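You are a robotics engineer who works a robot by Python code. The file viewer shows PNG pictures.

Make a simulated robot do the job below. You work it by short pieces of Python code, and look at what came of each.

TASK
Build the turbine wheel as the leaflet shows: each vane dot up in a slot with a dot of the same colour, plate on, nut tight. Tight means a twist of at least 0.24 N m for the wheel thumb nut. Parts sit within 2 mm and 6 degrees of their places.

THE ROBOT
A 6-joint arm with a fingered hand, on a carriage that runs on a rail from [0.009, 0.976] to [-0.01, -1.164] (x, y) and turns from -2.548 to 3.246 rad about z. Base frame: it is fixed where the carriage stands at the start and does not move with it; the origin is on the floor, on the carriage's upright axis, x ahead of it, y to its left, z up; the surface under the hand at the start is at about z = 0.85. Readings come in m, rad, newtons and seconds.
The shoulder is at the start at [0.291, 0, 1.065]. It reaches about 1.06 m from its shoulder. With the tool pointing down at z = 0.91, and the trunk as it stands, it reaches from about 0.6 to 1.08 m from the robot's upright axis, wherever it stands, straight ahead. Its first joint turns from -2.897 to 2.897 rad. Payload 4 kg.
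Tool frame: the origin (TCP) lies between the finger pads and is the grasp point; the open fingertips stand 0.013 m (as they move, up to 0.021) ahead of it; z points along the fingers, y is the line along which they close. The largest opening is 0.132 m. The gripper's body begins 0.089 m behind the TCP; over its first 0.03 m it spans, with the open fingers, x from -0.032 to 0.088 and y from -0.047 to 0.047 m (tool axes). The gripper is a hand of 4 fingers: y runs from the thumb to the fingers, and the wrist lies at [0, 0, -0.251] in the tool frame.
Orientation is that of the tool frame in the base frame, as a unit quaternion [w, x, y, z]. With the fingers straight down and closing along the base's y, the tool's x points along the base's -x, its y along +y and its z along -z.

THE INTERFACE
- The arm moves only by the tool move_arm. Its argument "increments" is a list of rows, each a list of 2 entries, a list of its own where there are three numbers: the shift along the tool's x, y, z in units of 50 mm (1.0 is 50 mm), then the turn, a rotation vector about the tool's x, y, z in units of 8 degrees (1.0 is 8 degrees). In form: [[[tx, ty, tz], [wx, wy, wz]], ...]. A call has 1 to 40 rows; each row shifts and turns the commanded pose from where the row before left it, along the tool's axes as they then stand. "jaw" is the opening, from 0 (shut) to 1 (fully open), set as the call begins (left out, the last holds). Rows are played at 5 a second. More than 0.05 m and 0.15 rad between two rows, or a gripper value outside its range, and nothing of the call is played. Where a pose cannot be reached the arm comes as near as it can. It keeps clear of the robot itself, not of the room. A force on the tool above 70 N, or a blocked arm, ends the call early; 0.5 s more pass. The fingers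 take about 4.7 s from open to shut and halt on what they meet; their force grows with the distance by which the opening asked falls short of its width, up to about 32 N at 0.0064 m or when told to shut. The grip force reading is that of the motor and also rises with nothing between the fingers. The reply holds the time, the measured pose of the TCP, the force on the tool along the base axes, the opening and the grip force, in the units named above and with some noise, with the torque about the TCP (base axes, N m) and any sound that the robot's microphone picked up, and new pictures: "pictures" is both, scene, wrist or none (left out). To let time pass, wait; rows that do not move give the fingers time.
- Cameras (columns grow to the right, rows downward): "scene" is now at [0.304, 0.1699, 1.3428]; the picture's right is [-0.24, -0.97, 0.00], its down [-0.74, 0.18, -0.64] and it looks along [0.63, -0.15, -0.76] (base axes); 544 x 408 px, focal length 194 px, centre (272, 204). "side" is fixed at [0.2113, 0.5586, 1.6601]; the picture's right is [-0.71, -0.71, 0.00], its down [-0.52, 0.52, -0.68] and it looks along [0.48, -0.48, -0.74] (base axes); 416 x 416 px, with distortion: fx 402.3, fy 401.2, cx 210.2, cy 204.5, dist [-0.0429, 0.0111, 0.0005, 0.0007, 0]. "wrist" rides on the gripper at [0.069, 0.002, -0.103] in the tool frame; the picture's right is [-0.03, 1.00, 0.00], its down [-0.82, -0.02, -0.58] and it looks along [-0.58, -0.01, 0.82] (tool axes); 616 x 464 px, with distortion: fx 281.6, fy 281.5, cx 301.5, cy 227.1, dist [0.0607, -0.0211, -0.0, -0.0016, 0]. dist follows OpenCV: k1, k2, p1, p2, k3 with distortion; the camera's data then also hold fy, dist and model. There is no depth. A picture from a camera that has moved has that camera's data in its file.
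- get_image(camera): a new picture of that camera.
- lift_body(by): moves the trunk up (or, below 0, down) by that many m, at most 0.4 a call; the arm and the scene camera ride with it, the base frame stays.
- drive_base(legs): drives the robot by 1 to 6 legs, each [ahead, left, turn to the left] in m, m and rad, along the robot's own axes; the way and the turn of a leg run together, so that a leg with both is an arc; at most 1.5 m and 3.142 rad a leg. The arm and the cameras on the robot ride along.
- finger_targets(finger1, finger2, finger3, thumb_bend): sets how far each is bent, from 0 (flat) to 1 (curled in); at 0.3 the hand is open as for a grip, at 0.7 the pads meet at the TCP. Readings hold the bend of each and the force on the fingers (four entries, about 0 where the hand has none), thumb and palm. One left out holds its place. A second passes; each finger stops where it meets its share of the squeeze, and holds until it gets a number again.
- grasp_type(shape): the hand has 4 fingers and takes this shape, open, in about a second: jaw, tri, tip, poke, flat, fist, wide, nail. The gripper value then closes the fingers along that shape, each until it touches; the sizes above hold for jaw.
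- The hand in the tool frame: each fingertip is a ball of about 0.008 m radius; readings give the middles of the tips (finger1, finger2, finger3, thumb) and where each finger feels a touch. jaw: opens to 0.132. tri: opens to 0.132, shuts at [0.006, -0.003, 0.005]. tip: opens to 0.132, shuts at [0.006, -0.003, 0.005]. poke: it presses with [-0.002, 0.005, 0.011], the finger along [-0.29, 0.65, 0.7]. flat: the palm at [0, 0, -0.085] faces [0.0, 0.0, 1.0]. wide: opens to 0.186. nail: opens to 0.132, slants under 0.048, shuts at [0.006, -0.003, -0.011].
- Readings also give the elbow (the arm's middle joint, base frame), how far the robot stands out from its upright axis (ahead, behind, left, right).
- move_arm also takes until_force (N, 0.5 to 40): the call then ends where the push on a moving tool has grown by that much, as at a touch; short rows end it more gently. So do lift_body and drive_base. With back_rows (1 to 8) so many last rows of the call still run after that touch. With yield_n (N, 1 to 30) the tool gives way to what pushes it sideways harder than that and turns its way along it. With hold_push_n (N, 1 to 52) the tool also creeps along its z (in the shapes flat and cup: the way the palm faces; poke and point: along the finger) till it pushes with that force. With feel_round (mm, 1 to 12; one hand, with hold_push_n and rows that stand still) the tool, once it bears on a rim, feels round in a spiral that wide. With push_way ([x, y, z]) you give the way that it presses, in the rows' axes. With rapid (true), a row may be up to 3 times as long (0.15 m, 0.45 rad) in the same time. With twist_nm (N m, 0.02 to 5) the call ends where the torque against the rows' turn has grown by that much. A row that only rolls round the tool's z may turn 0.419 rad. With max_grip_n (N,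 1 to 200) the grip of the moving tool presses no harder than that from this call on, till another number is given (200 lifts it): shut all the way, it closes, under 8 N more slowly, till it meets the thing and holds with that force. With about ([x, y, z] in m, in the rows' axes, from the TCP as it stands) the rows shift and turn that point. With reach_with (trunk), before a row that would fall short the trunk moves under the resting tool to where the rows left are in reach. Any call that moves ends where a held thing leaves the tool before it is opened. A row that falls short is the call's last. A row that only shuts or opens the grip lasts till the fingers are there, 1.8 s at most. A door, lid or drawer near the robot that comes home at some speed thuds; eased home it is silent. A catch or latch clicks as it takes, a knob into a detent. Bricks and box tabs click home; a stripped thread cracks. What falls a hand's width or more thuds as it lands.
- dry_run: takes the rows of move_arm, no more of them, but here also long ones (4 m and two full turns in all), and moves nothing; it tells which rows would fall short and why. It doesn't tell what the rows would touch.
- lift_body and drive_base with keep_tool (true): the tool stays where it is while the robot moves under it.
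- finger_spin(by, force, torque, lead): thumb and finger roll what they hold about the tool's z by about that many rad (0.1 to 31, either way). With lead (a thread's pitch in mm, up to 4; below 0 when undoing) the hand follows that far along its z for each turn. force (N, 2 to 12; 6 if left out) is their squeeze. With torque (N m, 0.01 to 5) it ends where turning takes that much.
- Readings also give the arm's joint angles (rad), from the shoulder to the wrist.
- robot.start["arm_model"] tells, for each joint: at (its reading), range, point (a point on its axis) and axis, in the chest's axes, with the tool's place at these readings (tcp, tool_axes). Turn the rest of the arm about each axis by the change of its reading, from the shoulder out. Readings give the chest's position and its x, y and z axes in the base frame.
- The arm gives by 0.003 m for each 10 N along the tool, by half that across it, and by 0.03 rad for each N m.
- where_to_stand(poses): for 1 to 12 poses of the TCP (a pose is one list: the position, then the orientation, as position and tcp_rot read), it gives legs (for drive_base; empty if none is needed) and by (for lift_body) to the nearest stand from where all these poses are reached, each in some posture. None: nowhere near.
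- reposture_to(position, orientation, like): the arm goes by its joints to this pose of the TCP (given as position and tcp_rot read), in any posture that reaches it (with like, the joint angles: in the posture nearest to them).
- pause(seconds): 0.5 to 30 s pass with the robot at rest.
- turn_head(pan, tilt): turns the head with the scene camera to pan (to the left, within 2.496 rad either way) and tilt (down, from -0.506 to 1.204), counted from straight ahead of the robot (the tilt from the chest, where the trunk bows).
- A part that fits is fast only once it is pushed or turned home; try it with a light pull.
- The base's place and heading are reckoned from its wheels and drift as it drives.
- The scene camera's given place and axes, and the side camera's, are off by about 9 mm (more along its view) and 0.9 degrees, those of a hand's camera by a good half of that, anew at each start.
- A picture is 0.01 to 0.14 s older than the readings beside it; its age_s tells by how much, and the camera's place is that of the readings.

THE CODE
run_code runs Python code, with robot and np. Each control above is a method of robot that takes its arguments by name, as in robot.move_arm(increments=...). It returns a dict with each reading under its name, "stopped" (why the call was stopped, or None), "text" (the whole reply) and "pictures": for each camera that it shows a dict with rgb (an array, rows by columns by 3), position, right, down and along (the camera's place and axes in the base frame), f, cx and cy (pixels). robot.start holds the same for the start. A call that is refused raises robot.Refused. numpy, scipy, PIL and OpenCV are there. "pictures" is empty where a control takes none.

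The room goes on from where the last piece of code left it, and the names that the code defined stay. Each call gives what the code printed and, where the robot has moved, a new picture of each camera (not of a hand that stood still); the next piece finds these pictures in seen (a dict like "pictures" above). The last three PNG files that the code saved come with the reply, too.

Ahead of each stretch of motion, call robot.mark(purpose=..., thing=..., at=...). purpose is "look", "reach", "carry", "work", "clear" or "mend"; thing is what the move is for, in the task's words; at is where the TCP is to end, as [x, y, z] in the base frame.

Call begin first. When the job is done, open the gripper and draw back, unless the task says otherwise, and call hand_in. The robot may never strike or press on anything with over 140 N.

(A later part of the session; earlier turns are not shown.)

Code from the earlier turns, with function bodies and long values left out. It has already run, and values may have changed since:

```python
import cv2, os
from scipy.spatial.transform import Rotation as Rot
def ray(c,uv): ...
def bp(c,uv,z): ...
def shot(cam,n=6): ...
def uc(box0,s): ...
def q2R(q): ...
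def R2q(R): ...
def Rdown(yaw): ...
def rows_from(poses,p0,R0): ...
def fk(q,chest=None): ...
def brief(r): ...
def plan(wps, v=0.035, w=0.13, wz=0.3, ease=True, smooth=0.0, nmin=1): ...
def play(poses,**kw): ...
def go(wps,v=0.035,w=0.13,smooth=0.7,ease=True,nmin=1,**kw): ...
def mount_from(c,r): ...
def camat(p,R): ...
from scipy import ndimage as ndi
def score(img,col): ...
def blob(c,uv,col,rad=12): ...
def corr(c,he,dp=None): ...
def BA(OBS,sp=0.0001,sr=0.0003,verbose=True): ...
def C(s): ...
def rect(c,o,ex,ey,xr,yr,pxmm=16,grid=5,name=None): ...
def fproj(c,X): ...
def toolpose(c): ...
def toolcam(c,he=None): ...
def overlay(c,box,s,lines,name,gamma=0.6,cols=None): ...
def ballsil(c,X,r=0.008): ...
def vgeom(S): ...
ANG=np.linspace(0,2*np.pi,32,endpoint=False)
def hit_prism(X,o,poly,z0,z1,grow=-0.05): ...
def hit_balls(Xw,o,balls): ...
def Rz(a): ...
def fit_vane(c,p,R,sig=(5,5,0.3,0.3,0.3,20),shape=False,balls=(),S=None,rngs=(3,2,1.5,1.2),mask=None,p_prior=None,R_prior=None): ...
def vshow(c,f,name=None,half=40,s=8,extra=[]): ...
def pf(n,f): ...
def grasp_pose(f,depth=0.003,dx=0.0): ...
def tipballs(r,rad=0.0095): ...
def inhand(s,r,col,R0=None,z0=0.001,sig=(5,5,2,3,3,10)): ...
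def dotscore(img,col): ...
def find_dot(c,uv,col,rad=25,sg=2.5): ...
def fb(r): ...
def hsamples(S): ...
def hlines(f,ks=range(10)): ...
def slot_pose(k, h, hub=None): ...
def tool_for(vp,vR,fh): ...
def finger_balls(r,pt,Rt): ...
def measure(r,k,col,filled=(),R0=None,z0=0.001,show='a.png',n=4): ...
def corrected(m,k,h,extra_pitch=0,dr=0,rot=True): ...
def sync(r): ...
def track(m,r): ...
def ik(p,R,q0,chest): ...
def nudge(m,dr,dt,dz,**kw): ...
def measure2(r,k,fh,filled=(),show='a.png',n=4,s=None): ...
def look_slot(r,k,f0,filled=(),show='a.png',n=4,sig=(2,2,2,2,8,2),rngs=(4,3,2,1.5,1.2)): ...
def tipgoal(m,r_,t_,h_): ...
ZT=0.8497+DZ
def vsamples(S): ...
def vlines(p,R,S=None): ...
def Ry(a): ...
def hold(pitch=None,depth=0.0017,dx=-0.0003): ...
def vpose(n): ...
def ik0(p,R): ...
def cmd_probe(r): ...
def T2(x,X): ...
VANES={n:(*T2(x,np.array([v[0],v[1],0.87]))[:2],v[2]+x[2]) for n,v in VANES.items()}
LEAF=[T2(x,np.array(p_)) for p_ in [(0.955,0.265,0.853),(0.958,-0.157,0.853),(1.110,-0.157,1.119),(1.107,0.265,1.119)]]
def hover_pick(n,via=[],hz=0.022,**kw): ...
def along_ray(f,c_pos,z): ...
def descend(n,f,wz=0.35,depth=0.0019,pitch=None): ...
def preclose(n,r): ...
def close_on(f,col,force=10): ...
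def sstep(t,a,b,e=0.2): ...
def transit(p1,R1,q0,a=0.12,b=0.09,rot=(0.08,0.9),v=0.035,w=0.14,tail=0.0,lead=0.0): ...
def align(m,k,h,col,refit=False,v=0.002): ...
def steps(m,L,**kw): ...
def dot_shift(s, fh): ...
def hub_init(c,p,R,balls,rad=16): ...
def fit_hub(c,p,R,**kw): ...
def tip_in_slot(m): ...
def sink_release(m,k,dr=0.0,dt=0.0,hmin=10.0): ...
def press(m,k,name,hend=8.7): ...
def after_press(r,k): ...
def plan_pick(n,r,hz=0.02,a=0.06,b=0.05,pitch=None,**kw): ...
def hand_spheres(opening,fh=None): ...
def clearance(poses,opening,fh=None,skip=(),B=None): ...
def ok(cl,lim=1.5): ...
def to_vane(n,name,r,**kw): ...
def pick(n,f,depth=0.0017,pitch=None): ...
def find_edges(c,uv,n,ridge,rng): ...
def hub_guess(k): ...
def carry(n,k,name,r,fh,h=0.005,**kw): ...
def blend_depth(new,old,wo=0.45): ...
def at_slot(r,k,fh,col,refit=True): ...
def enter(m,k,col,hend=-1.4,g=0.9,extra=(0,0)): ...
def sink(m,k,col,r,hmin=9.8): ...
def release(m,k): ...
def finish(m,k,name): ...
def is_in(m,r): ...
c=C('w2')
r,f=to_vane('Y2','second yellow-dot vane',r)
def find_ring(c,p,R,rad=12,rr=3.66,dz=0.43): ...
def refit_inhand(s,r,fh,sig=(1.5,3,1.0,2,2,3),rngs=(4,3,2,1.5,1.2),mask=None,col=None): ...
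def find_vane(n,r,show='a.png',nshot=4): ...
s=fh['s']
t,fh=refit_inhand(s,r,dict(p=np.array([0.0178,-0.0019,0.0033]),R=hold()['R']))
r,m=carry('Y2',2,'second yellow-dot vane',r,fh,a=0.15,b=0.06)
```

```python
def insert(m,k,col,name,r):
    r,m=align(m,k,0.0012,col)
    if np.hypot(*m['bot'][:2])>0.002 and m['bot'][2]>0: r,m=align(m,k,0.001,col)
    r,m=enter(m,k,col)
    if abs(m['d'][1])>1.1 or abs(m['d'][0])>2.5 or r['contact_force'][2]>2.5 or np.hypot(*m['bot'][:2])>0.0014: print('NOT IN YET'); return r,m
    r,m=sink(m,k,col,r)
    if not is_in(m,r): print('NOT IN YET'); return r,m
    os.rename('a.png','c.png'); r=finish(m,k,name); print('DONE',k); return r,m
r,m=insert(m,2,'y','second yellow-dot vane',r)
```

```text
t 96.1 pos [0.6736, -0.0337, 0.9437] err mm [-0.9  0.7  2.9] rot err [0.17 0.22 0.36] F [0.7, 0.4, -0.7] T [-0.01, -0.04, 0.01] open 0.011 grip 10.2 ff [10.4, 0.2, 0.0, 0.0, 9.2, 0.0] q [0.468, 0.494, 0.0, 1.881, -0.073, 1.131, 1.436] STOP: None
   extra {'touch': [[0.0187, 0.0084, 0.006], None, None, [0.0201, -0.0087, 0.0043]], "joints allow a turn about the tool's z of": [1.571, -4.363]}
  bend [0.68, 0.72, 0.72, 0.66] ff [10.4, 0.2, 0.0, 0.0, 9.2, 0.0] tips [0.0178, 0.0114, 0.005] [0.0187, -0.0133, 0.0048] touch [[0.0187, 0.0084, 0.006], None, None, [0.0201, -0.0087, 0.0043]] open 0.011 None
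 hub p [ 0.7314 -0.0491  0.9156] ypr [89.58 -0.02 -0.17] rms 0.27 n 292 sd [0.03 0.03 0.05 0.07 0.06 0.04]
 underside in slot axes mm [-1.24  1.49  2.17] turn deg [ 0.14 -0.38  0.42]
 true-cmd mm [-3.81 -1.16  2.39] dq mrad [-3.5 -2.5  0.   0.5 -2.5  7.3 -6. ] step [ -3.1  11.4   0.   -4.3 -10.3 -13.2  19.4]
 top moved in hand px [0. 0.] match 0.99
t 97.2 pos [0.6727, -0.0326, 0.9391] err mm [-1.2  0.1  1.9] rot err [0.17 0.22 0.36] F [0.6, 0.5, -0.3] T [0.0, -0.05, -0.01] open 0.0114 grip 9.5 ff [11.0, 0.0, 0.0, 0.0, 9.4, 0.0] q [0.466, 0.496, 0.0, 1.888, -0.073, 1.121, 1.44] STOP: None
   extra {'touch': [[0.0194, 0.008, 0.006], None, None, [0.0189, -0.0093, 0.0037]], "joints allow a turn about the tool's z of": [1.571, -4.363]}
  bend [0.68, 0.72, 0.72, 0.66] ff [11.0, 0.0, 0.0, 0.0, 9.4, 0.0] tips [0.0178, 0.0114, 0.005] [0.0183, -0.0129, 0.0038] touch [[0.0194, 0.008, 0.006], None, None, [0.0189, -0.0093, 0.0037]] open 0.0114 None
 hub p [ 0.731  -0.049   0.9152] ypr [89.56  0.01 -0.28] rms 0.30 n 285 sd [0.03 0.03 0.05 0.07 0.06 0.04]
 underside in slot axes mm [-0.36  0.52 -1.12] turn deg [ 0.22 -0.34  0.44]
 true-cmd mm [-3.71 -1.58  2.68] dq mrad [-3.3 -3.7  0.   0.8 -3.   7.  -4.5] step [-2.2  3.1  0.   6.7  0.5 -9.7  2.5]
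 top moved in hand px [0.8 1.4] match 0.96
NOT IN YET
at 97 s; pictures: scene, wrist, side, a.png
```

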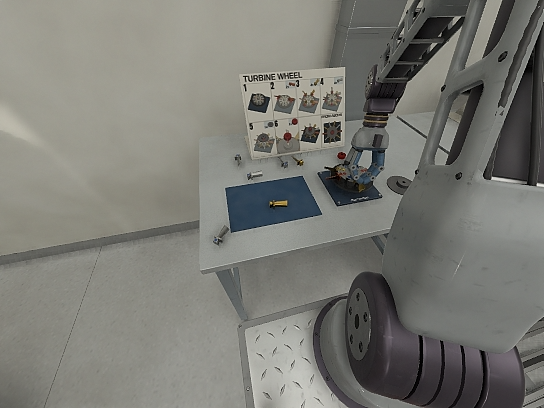

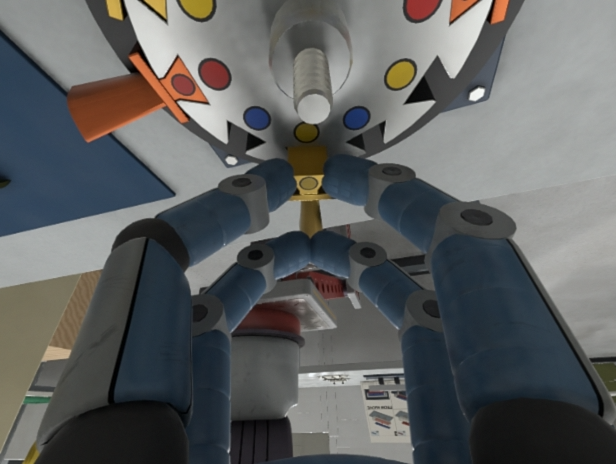

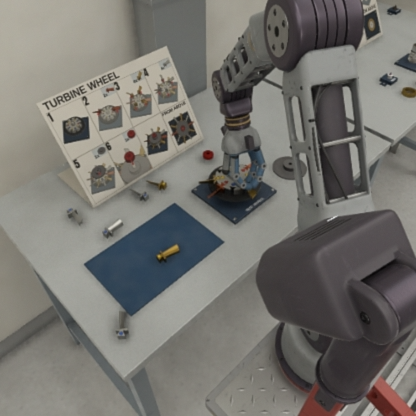

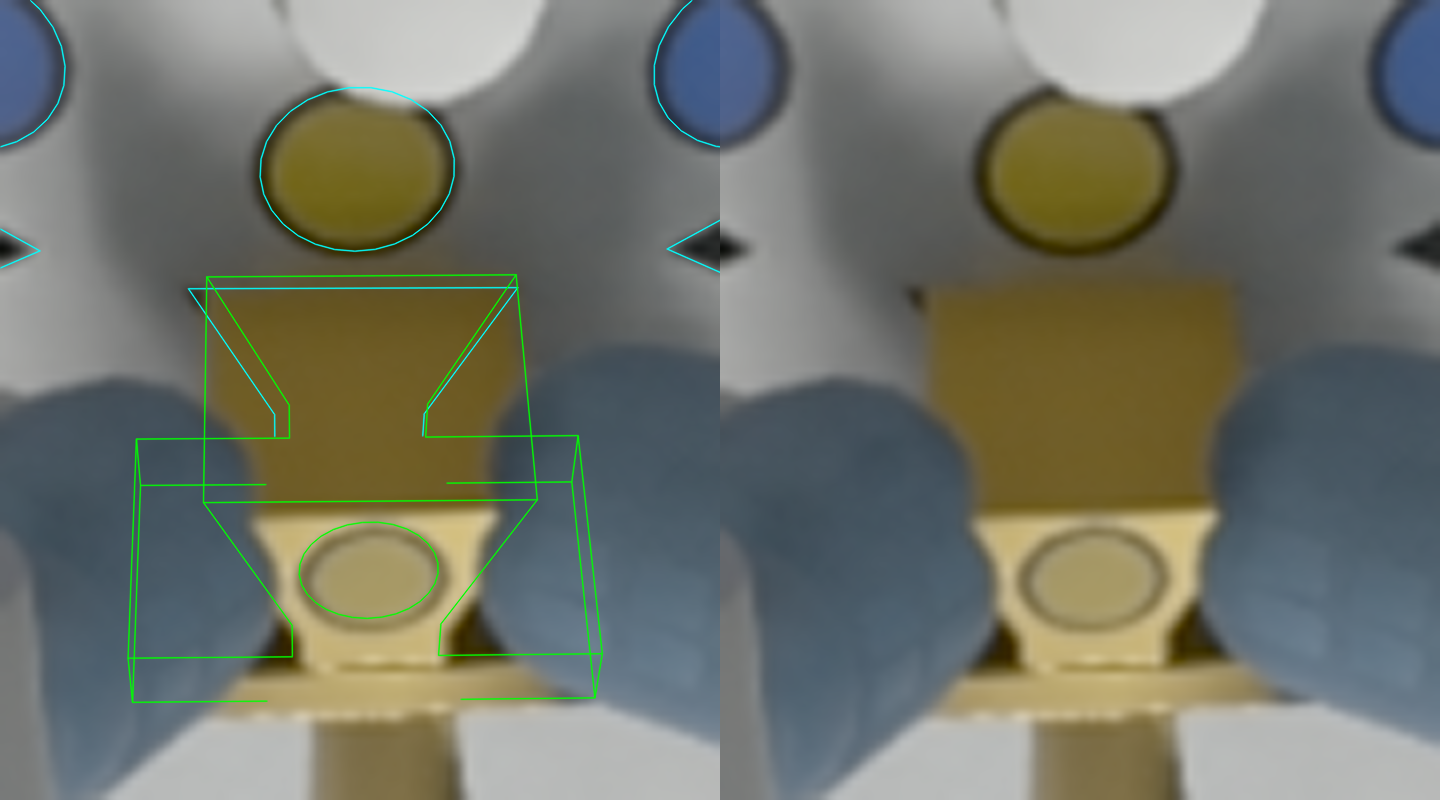

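```python
def rebase(m,r):
    t,f2=refit_inhand(m['s'],r,dict(m['fh'],p=m['fh']['p']+m['fh']['R']@[0,0,max(0,m['d'][1])*0.00058]),sig=(0.3,3,0.5,2,3,3),rngs=(2,1.5,1.2),mask=lambda X:X[:,2]>-15.5); f2['s']=m['s']; m['fh']=f2; return m
m=rebase(m,r)
r=steps(m,[(0.6,-0.6,0),(0,0,-0.6),(0,0,-0.8)]); m=at_slot(r,2,m['fh'],'y',False)
```

```text
in hand [17.1  -1.85  2.96] [-179.6  -21.6  179.1] ring 0.20 rms 0.26 n 60 shift (vane axes) [ 0.36  0.25 -0.35] turn [-0.7  0.5  0.7]
t 98.3 pos [0.673, -0.0328, 0.9371] err mm [-0.5 -0.8  1.3] rot err [0.02 0.11 0.28] F [-1.6, -0.8, 5.2] T [0.01, -0.05, 0.0] open 0.0111 grip 10.0 ff [12.6, 0.0, 0.1, 0.0, 10.2, 0.0] q [0.464, 0.496, 0.0, 1.89, -0.073, 1.119, 1.442] STOP: None
   extra {'touch': [[0.0191, 0.0082, 0.006], None, None, [0.0188, -0.008, 0.0033]], "joints allow a turn about the tool's z of": [1.571, -4.363]}
  bend [0.68, 0.72, 0.72, 0.66] ff [12.6, 0.0, 0.1, 0.0, 10.2, 0.0] tips [0.0178, 0.0114, 0.005] [0.0183, -0.0129, 0.0038] touch [[0.0191, 0.0082, 0.006], None, None, [0.0188, -0.008, 0.0033]] open 0.0111 None
 hub p [ 0.7314 -0.0489  0.9147] ypr [89.64  0.01 -0.18] rms 0.29 n 285 sd [0.03 0.03 0.05 0.07 0.06 0.04]
 underside in slot axes mm [-0.29 -0.18 -1.31] turn deg [-0.52  0.25  1.12]
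 true-cmd mm [-3.   -1.68  3.42] dq mrad [-4.3 -4.8  0.  -0.  -3.3  8.9 -3.6] step [-1.1  1.1  0.   2.9  0.3 -3.9  1.1]
 top moved in hand px [0.2 1. ] match 0.99
at 98 s; pictures: scene, wrist, side, a.png
```

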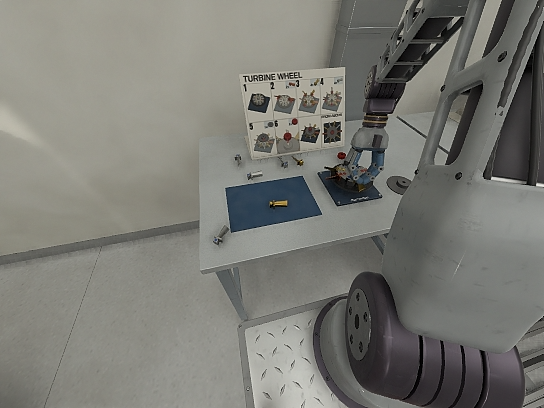

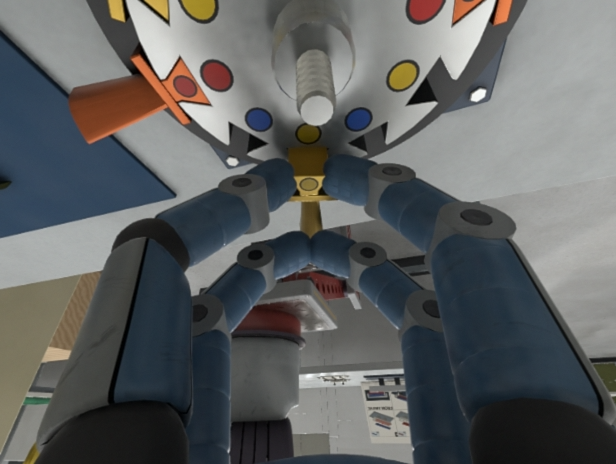

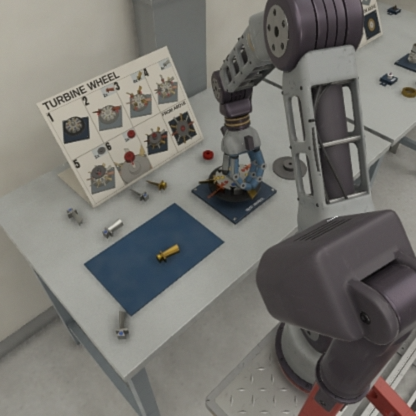

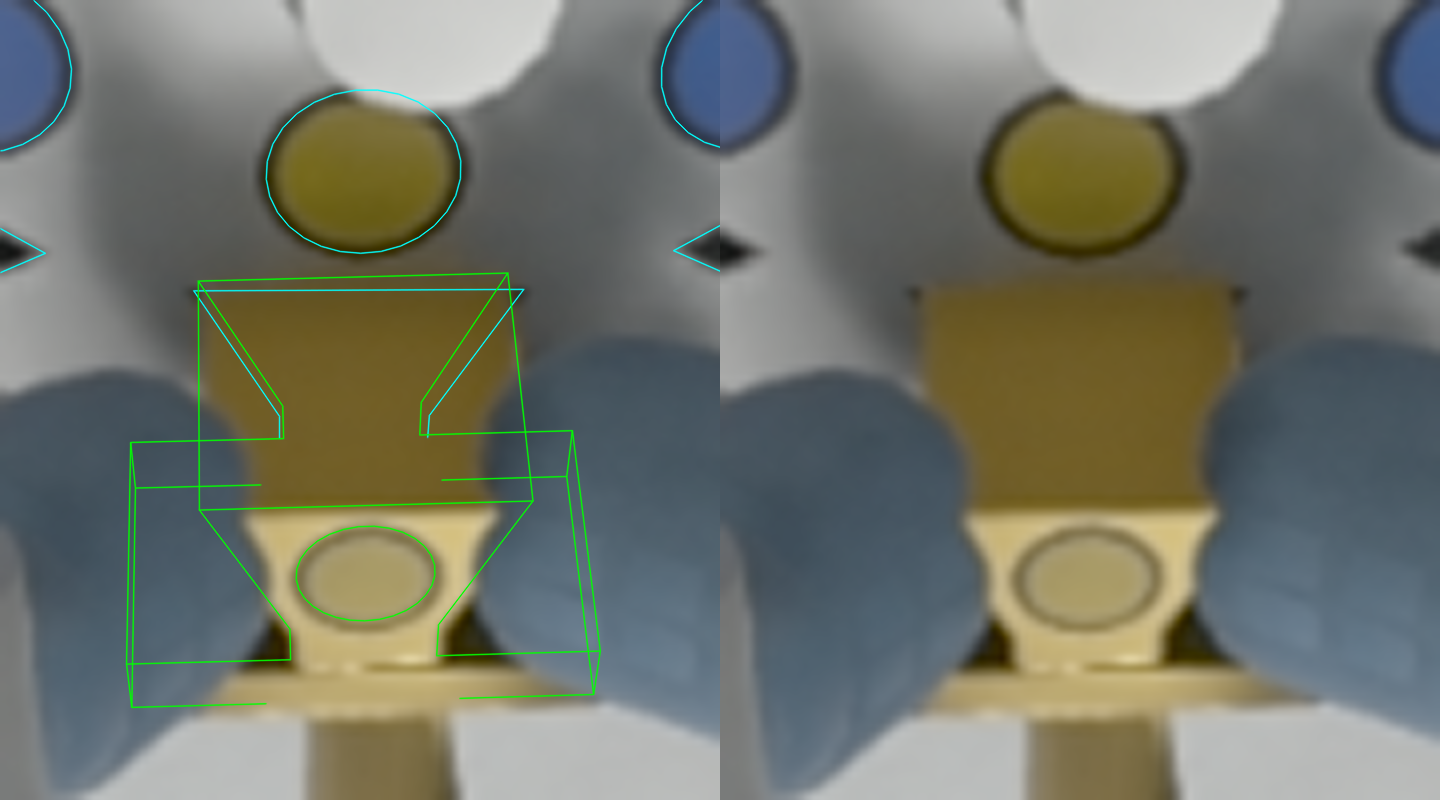

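```python
r=steps(m,[(0.5,0,0.5),(0.6,0,0)]); m=at_slot(r,2,m['fh'],'y',False)
```

```text
t 99.2 pos [0.6722, -0.031, 0.9384] err mm [-0.3  0.6  2.1] rot err [0.06 0.24 0.38] F [0.7, 0.5, 0.4] T [0.05, -0.01, 0.02] open 0.011 grip 9.9 ff [11.6, 0.1, 0.1, 0.0, 9.6, 0.1] q [0.466, 0.494, 0.0, 1.897, -0.073, 1.115, 1.44] STOP: None
   extra {'touch': [[0.0189, 0.0078, 0.0058], None, None, [0.0191, -0.0076, 0.0044]], "joints allow a turn about the tool's z of": [1.571, -4.363]}
  bend [0.68, 0.72, 0.72, 0.66] ff [11.6, 0.1, 0.1, 0.0, 9.6, 0.1] tips [0.0178, 0.0114, 0.005] [0.0186, -0.0119, 0.004] touch [[0.0189, 0.0078, 0.0058], None, None, [0.0191, -0.0076, 0.0044]] open 0.011 None
 hub p [ 0.7304 -0.0488  0.9146] ypr [89.52 -0.03 -0.2 ] rms 0.30 n 284 sd [0.03 0.03 0.05 0.07 0.07 0.04]
 underside in slot axes mm [ 2.14 -0.19 -2.11] turn deg [-0.6   0.16  1.13]
 true-cmd mm [-4.25 -1.27  2.13] dq mrad [-2.7 -3.9  0.   3.4 -3.1  5.6 -5.3] step [ 0.4 -2.9  0.   3.5 -0.2 -0.7 -0.3]
 top moved in hand px [ 0.6 -0.6] match 0.98
at 99 s; pictures: scene, wrist, side, a.png
```

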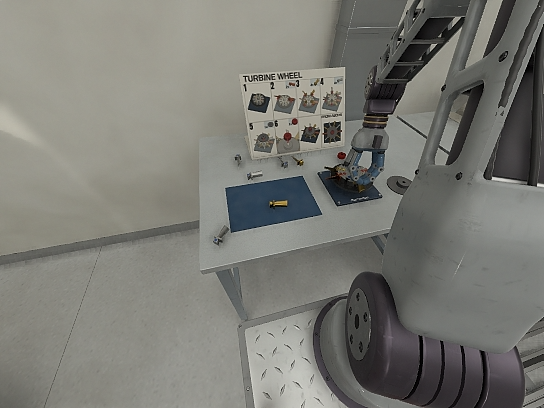

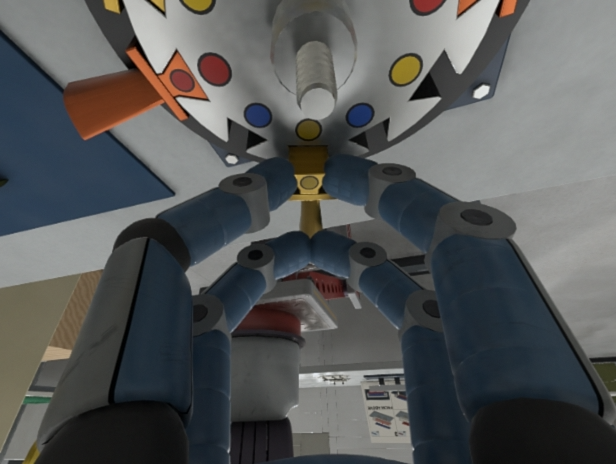

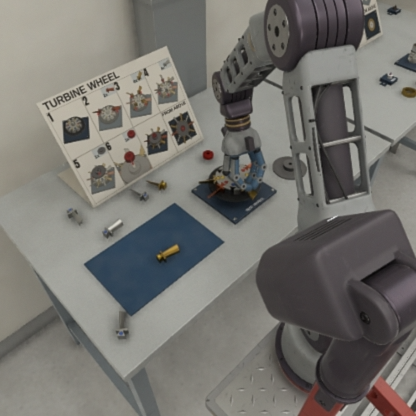

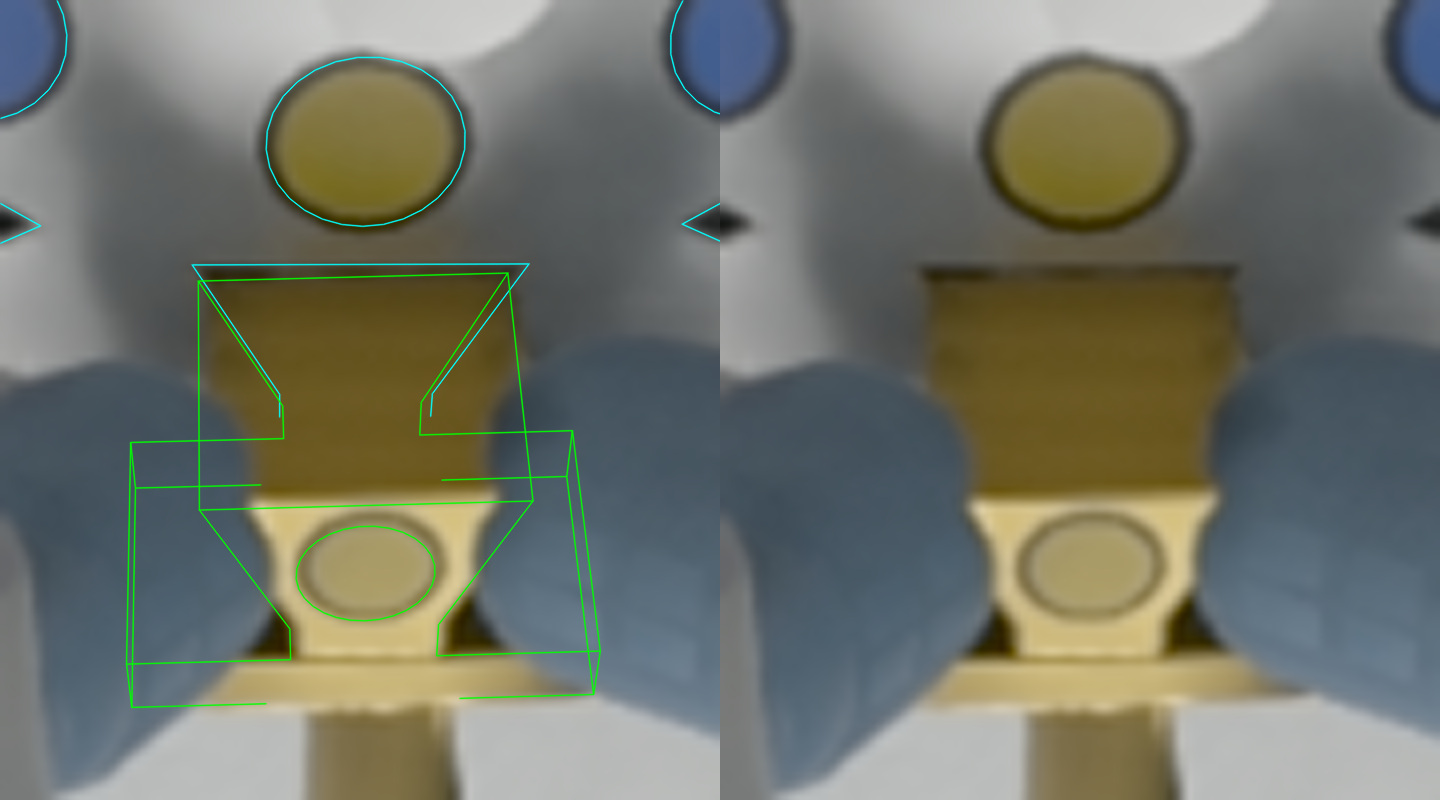

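```python
m['bot']=np.array([0.0006,-0.0001,-0.001]); m['fh']['s']=m['s']
r,m=sink(m,2,'y',r)
if is_in(m,r): os.rename('a.png','c.png'); r=finish(m,2,'second yellow-dot vane')
```

```text
t 100.1 pos [0.6717, -0.032, 0.934] err mm [-1.2 -0.1  0.6] rot err [0.06 0.24 0.38] F [0.5, 0.1, 0.3] T [0.01, -0.01, -0.01] open 0.011 grip 9.5 ff [12.3, 0.0, 0.1, 0.0, 10.0, 0.0] q [0.466, 0.499, 0.0, 1.897, -0.073, 1.108, 1.442] STOP: None
   extra {'touch': [[0.019, 0.0082, 0.006], None, None, [0.0202, -0.0088, 0.0033]], "joints allow a turn about the tool's z of": [1.571, -4.363]}
  bend [0.68, 0.72, 0.72, 0.66] ff [12.3, 0.0, 0.1, 0.0, 10.0, 0.0] tips [0.0178, 0.0114, 0.005] [0.0186, -0.0119, 0.004] touch [[0.019, 0.0082, 0.006], None, None, [0.0202, -0.0088, 0.0033]] open 0.011 None
 hub p [ 0.7312 -0.0482  0.9148] ypr [89.66  0.08 -0.26] rms 0.33 n 273 sd [0.03 0.03 0.04 0.07 0.07 0.04]
 underside in slot axes mm [ 1.37 -0.23 -5.21] turn deg [-0.61  0.15  1.12]
 true-cmd mm [-3.94 -1.25  2.  ] dq mrad [-2.7 -4.4  0.   3.1 -2.9  4.4 -3.8] step [ 0.   5.5  0.   0.3 -0.2 -5.8  0.5]
 top moved in hand px [-0.2  0. ] match 0.99
t 102.0 pos [0.6723, -0.0297, 0.9464] err mm [0.  0.9 1.4] rot err [0.06 0.24 0.38] F [0.5, 0.2, -0.4] T [0.01, 0.0, -0.01] open 0.0212 grip 0.1 ff [0.0, 0.0, 0.0, 0.1, 0.0, 0.1] q [0.463, 0.478, 0.0, 1.892, -0.07, 1.134, 1.442] STOP: None
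   extra {"joints allow a turn about the tool's z of": [1.571, -4.363]}
  bend [0.64, 0.65, 0.65, 0.64] ff [0.0, 0.0, 0.0, 0.1, 0.0, 0.1] tips [0.0177, 0.0186, 0.0046] [0.0182, -0.0188, 0.0049] touch None open 0.0212 None
 hub p [ 0.7307 -0.0484  0.9142] ypr [89.64 -0.11 -0.08] rms 0.21 n 269 sd [0.03 0.03 0.06 0.08 0.08 0.05]
 dot [50.4  -0.21  8.  ] back-bottom [42.44  0.36 -7.75] turn [ 1.9 11.  -0.2] rms 0.17 tips [48.3 18.4 22.1] [ 49.  -19.   21.4]
t 104.7 pos [0.6725, -0.0335, 0.9352] err mm [-2.4 -1.   2.8] rot err [0.15 0.22 0.25] F [-0.2, 0.1, 3.9] T [-0.01, -0.05, -0.01] open 0.0001 grip 8.1 ff [0.1, 0.1, 0.0, 0.1, 0.0, 0.0] q [0.466, 0.503, 0.0, 1.892, -0.072, 1.11, 1.44] STOP: None
   extra {"joints allow a turn about the tool's z of": [1.571, -4.363]}
  bend [0.7, 0.71, 0.71, 0.7] ff [0.1, 0.1, 0.0, 0.1, 0.0, 0.0] tips [0.0178, 0.0062, 0.0047] [0.0178, -0.0041, 0.005] touch None open 0.0001 None
 tip [46.2  1.2  9.1]
at 105 s; pictures: scene, wrist, side, c.png, b.png, a.png
```

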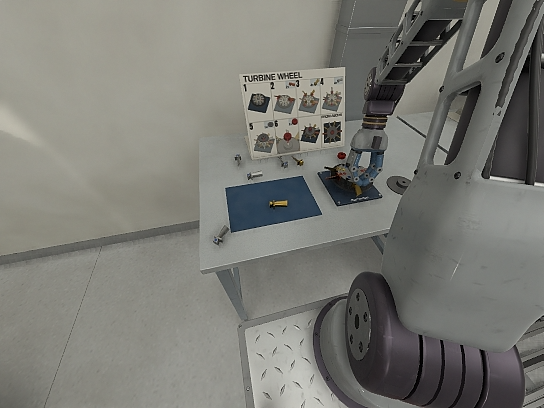

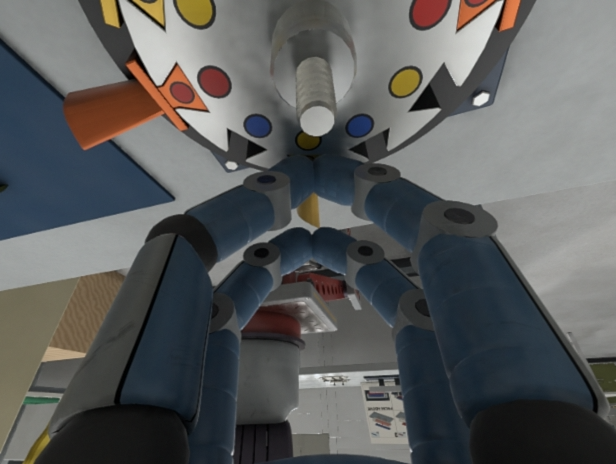

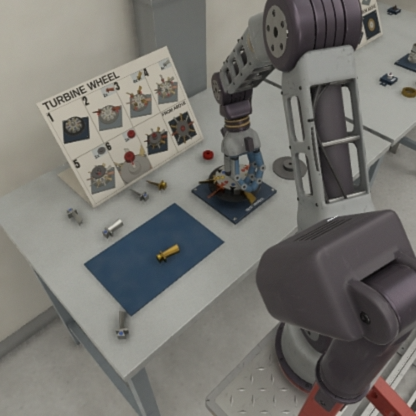

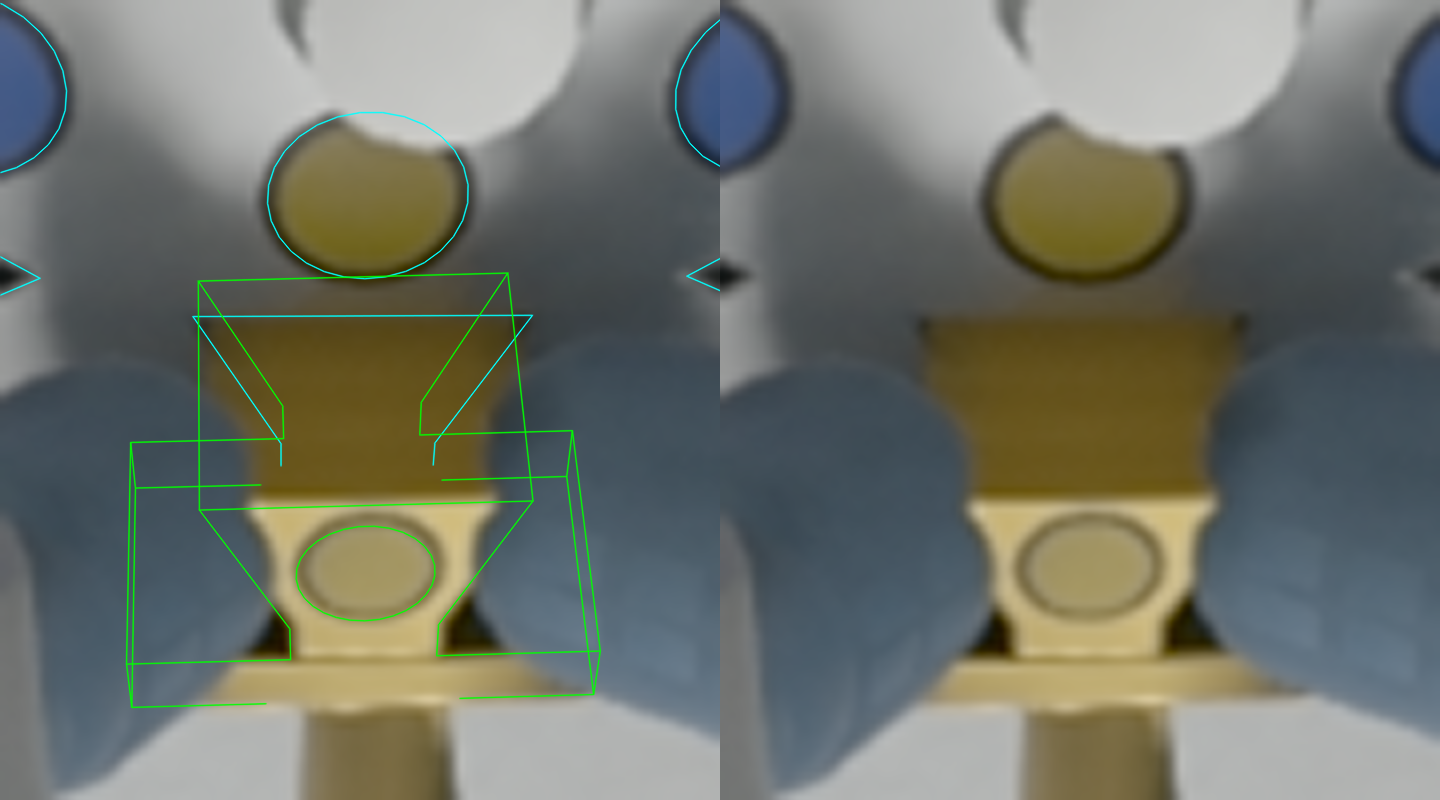

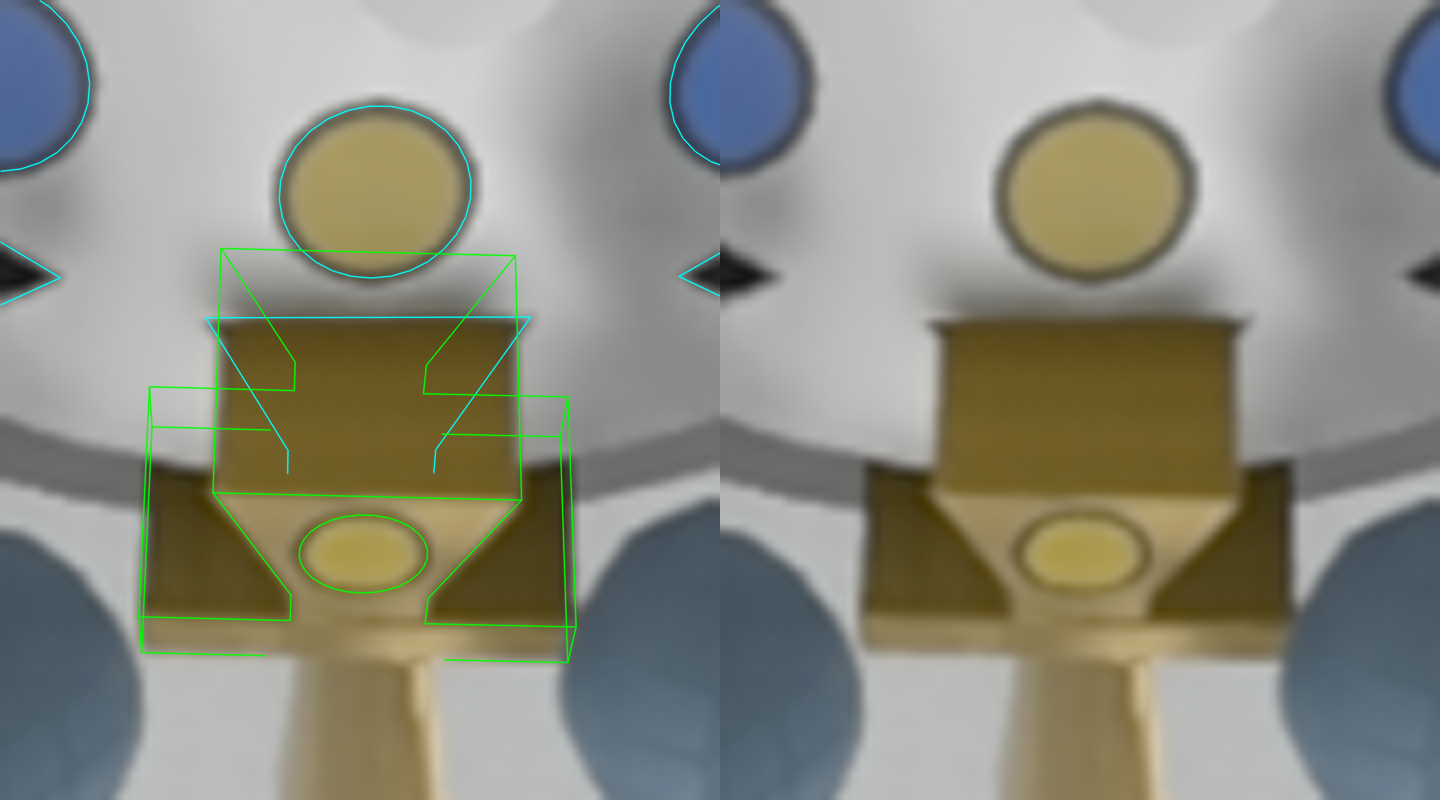

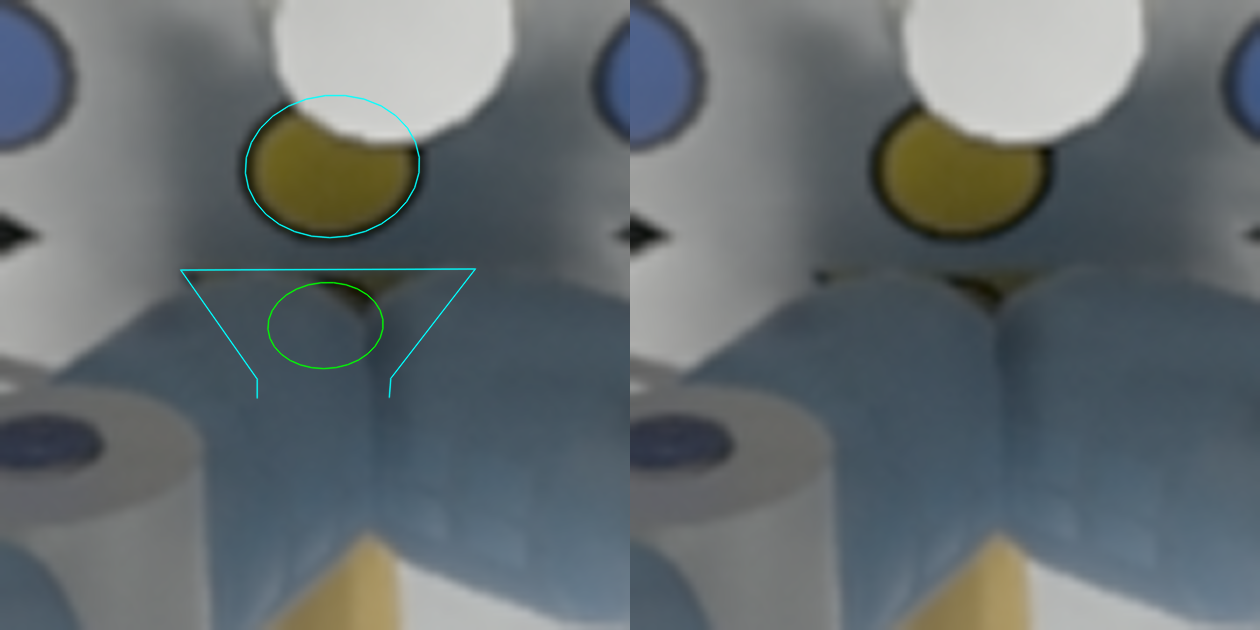

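```python
RDOT=0.04665
r,f=to_vane('Y1','third yellow-dot vane',r,a=0.08,b=0.08)
assert f['rms']<0.36 and f['n']>150
r,fh=pick('Y1',f,depth=0.0017)
```

```text
plan rows 18 turn 96 j7 [0.79 1.45] j6 min 0.76 max dq 0.07 top z 0.981
{'stud': (29.1, 0), 'hub': (22.7, 0), 'seated': (23.7, (0, 2)), 'leaflet': (219.0, 16), 'vanes': (11.9, (16, 'Y1'))}
at the grasp {'stud': (239.2, 0), 'hub': (180.2, 0), 'seated': (150.4, (0, 0)), 'leaflet': (212.7, 0), 'vanes': (92.7, (0, 'B2'))}
 clear {'stud': (29.1, 0), 'hub': (22.7, 0), 'seated': (23.7, (0, 2)), 'leaflet': (219.0, 16), 'vanes': (11.9, (16, 'Y1'))}
t 108.6 pos [0.6886, 0.2331, 0.8996] err mm [-0.1  0.   0.1] rot err [-0.13  0.11 -0.21] F [0.2, -0.2, 0.7] T [0.02, 0.02, 0.0] open 0.0332 grip 0.0 ff [0.0, 0.0, 0.1, 0.0, 0.0, 0.0] q [-0.321, 0.408, 0.0, 2.189, -0.426, 0.761, 0.857] STOP: None
   extra {"joints allow a turn about the tool's z of": [2.094, -3.84]}
Y1 p [0.6933 0.2474 0.8722] ypr [-101.56    0.22   -0.06] rms 0.20 n 208 sd [0.03 0.14 0.16 0.12 0.11 0.13]
   ring 0.25 moved [ 2.6 -0.6  1.8] -0.6
t 109.7 pos [0.6907, 0.2313, 0.8783] err mm [-1.3  0.1 -1. ] rot err [-0.14  0.1   0.27] F [-1.0, -1.0, 1.0] T [-0.01, 0.01, 0.0] open 0.0332 grip 0.1 ff [0.1, 0.0, 0.0, 0.0, 0.0, 0.0] q [-0.314, 0.456, 0.0, 2.196, -0.454, 0.71, 0.885] STOP: None
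   extra {"joints allow a turn about the tool's z of": [2.094, -3.84]}
Y1 p [0.6934 0.2473 0.8721] ypr [-101.66    0.19   -0.07] rms 0.22 n 199 sd [0.02 0.13 0.12 0.11 0.11 0.15]
   ring 0.25 moved [0.2 0.9 1.7] -0.1
   ball in vane axes [ 1.89 -2.04 -3.58]  by table height: z -1.94
t 110.1 pos [0.6917, 0.2333, 0.881] err mm [-2.3  0.7  0.3] rot err [-0.21  0.04  0.37] F [0.4, -1.2, 0.2] T [0.01, -0.03, -0.03] open 0.0332 grip 0.0 ff [0.1, 0.0, 0.0, 0.1, 0.1, 0.0] q [-0.318, 0.454, 0.0, 2.189, -0.449, 0.717, 0.881] STOP: None
   extra {"joints allow a turn about the tool's z of": [2.094, -3.84]}
Y1 p [0.6933 0.2461 0.8719] ypr [-101.26    0.14   -0.12] rms 0.22 n 208 sd [0.03 0.13 0.13 0.12 0.11 0.13]
   ring 0.25 moved [ 0.1 -0.3  1.5] 0.3
   ball in vane axes [-0.56 -1.02 -1.69]  by table height: z -0.23
t 111.7 pos [0.6917, 0.2332, 0.8808] err mm [-2.3  0.6  0.1] rot err [-0.13  0.11  0.36] F [0.4, 0.5, 0.3] T [-0.03, -0.02, 0.01] open 0.0101 grip 10.1 ff [9.6, 0.0, 0.1, 0.1, 8.5, 0.0] q [-0.316, 0.454, 0.0, 2.189, -0.449, 0.717, 0.881] STOP: None
   extra {'mean force': [0.04, -0.05, -0.06], 'touch': [[0.0195, 0.0086, 0.0044], None, None, [0.0195, -0.0077, 0.004]], "joints allow a turn about the tool's z of": [2.094, -3.84]}
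  bend [0.67, 0.72, 0.72, 0.67] ff [9.6, 0.0, 0.1, 0.1, 8.5, 0.0] tips [0.0182, 0.0125, 0.0048] [0.0188, -0.0119, 0.005] touch [[0.0195, 0.0086, 0.0044], None, None, [0.0195, -0.0077, 0.004]] open 0.0101 None
  in hand [17.9  -0.97  2.15] [-179.4  -19.9  179.5] ring 0.25 rms 0.15 n 79 shift (vane axes) [-1.47 -1.19  1.22] turn [-0.3  0.6 -0.6]
at 112 s; pictures: scene, wrist, side, b.png, a.png
```

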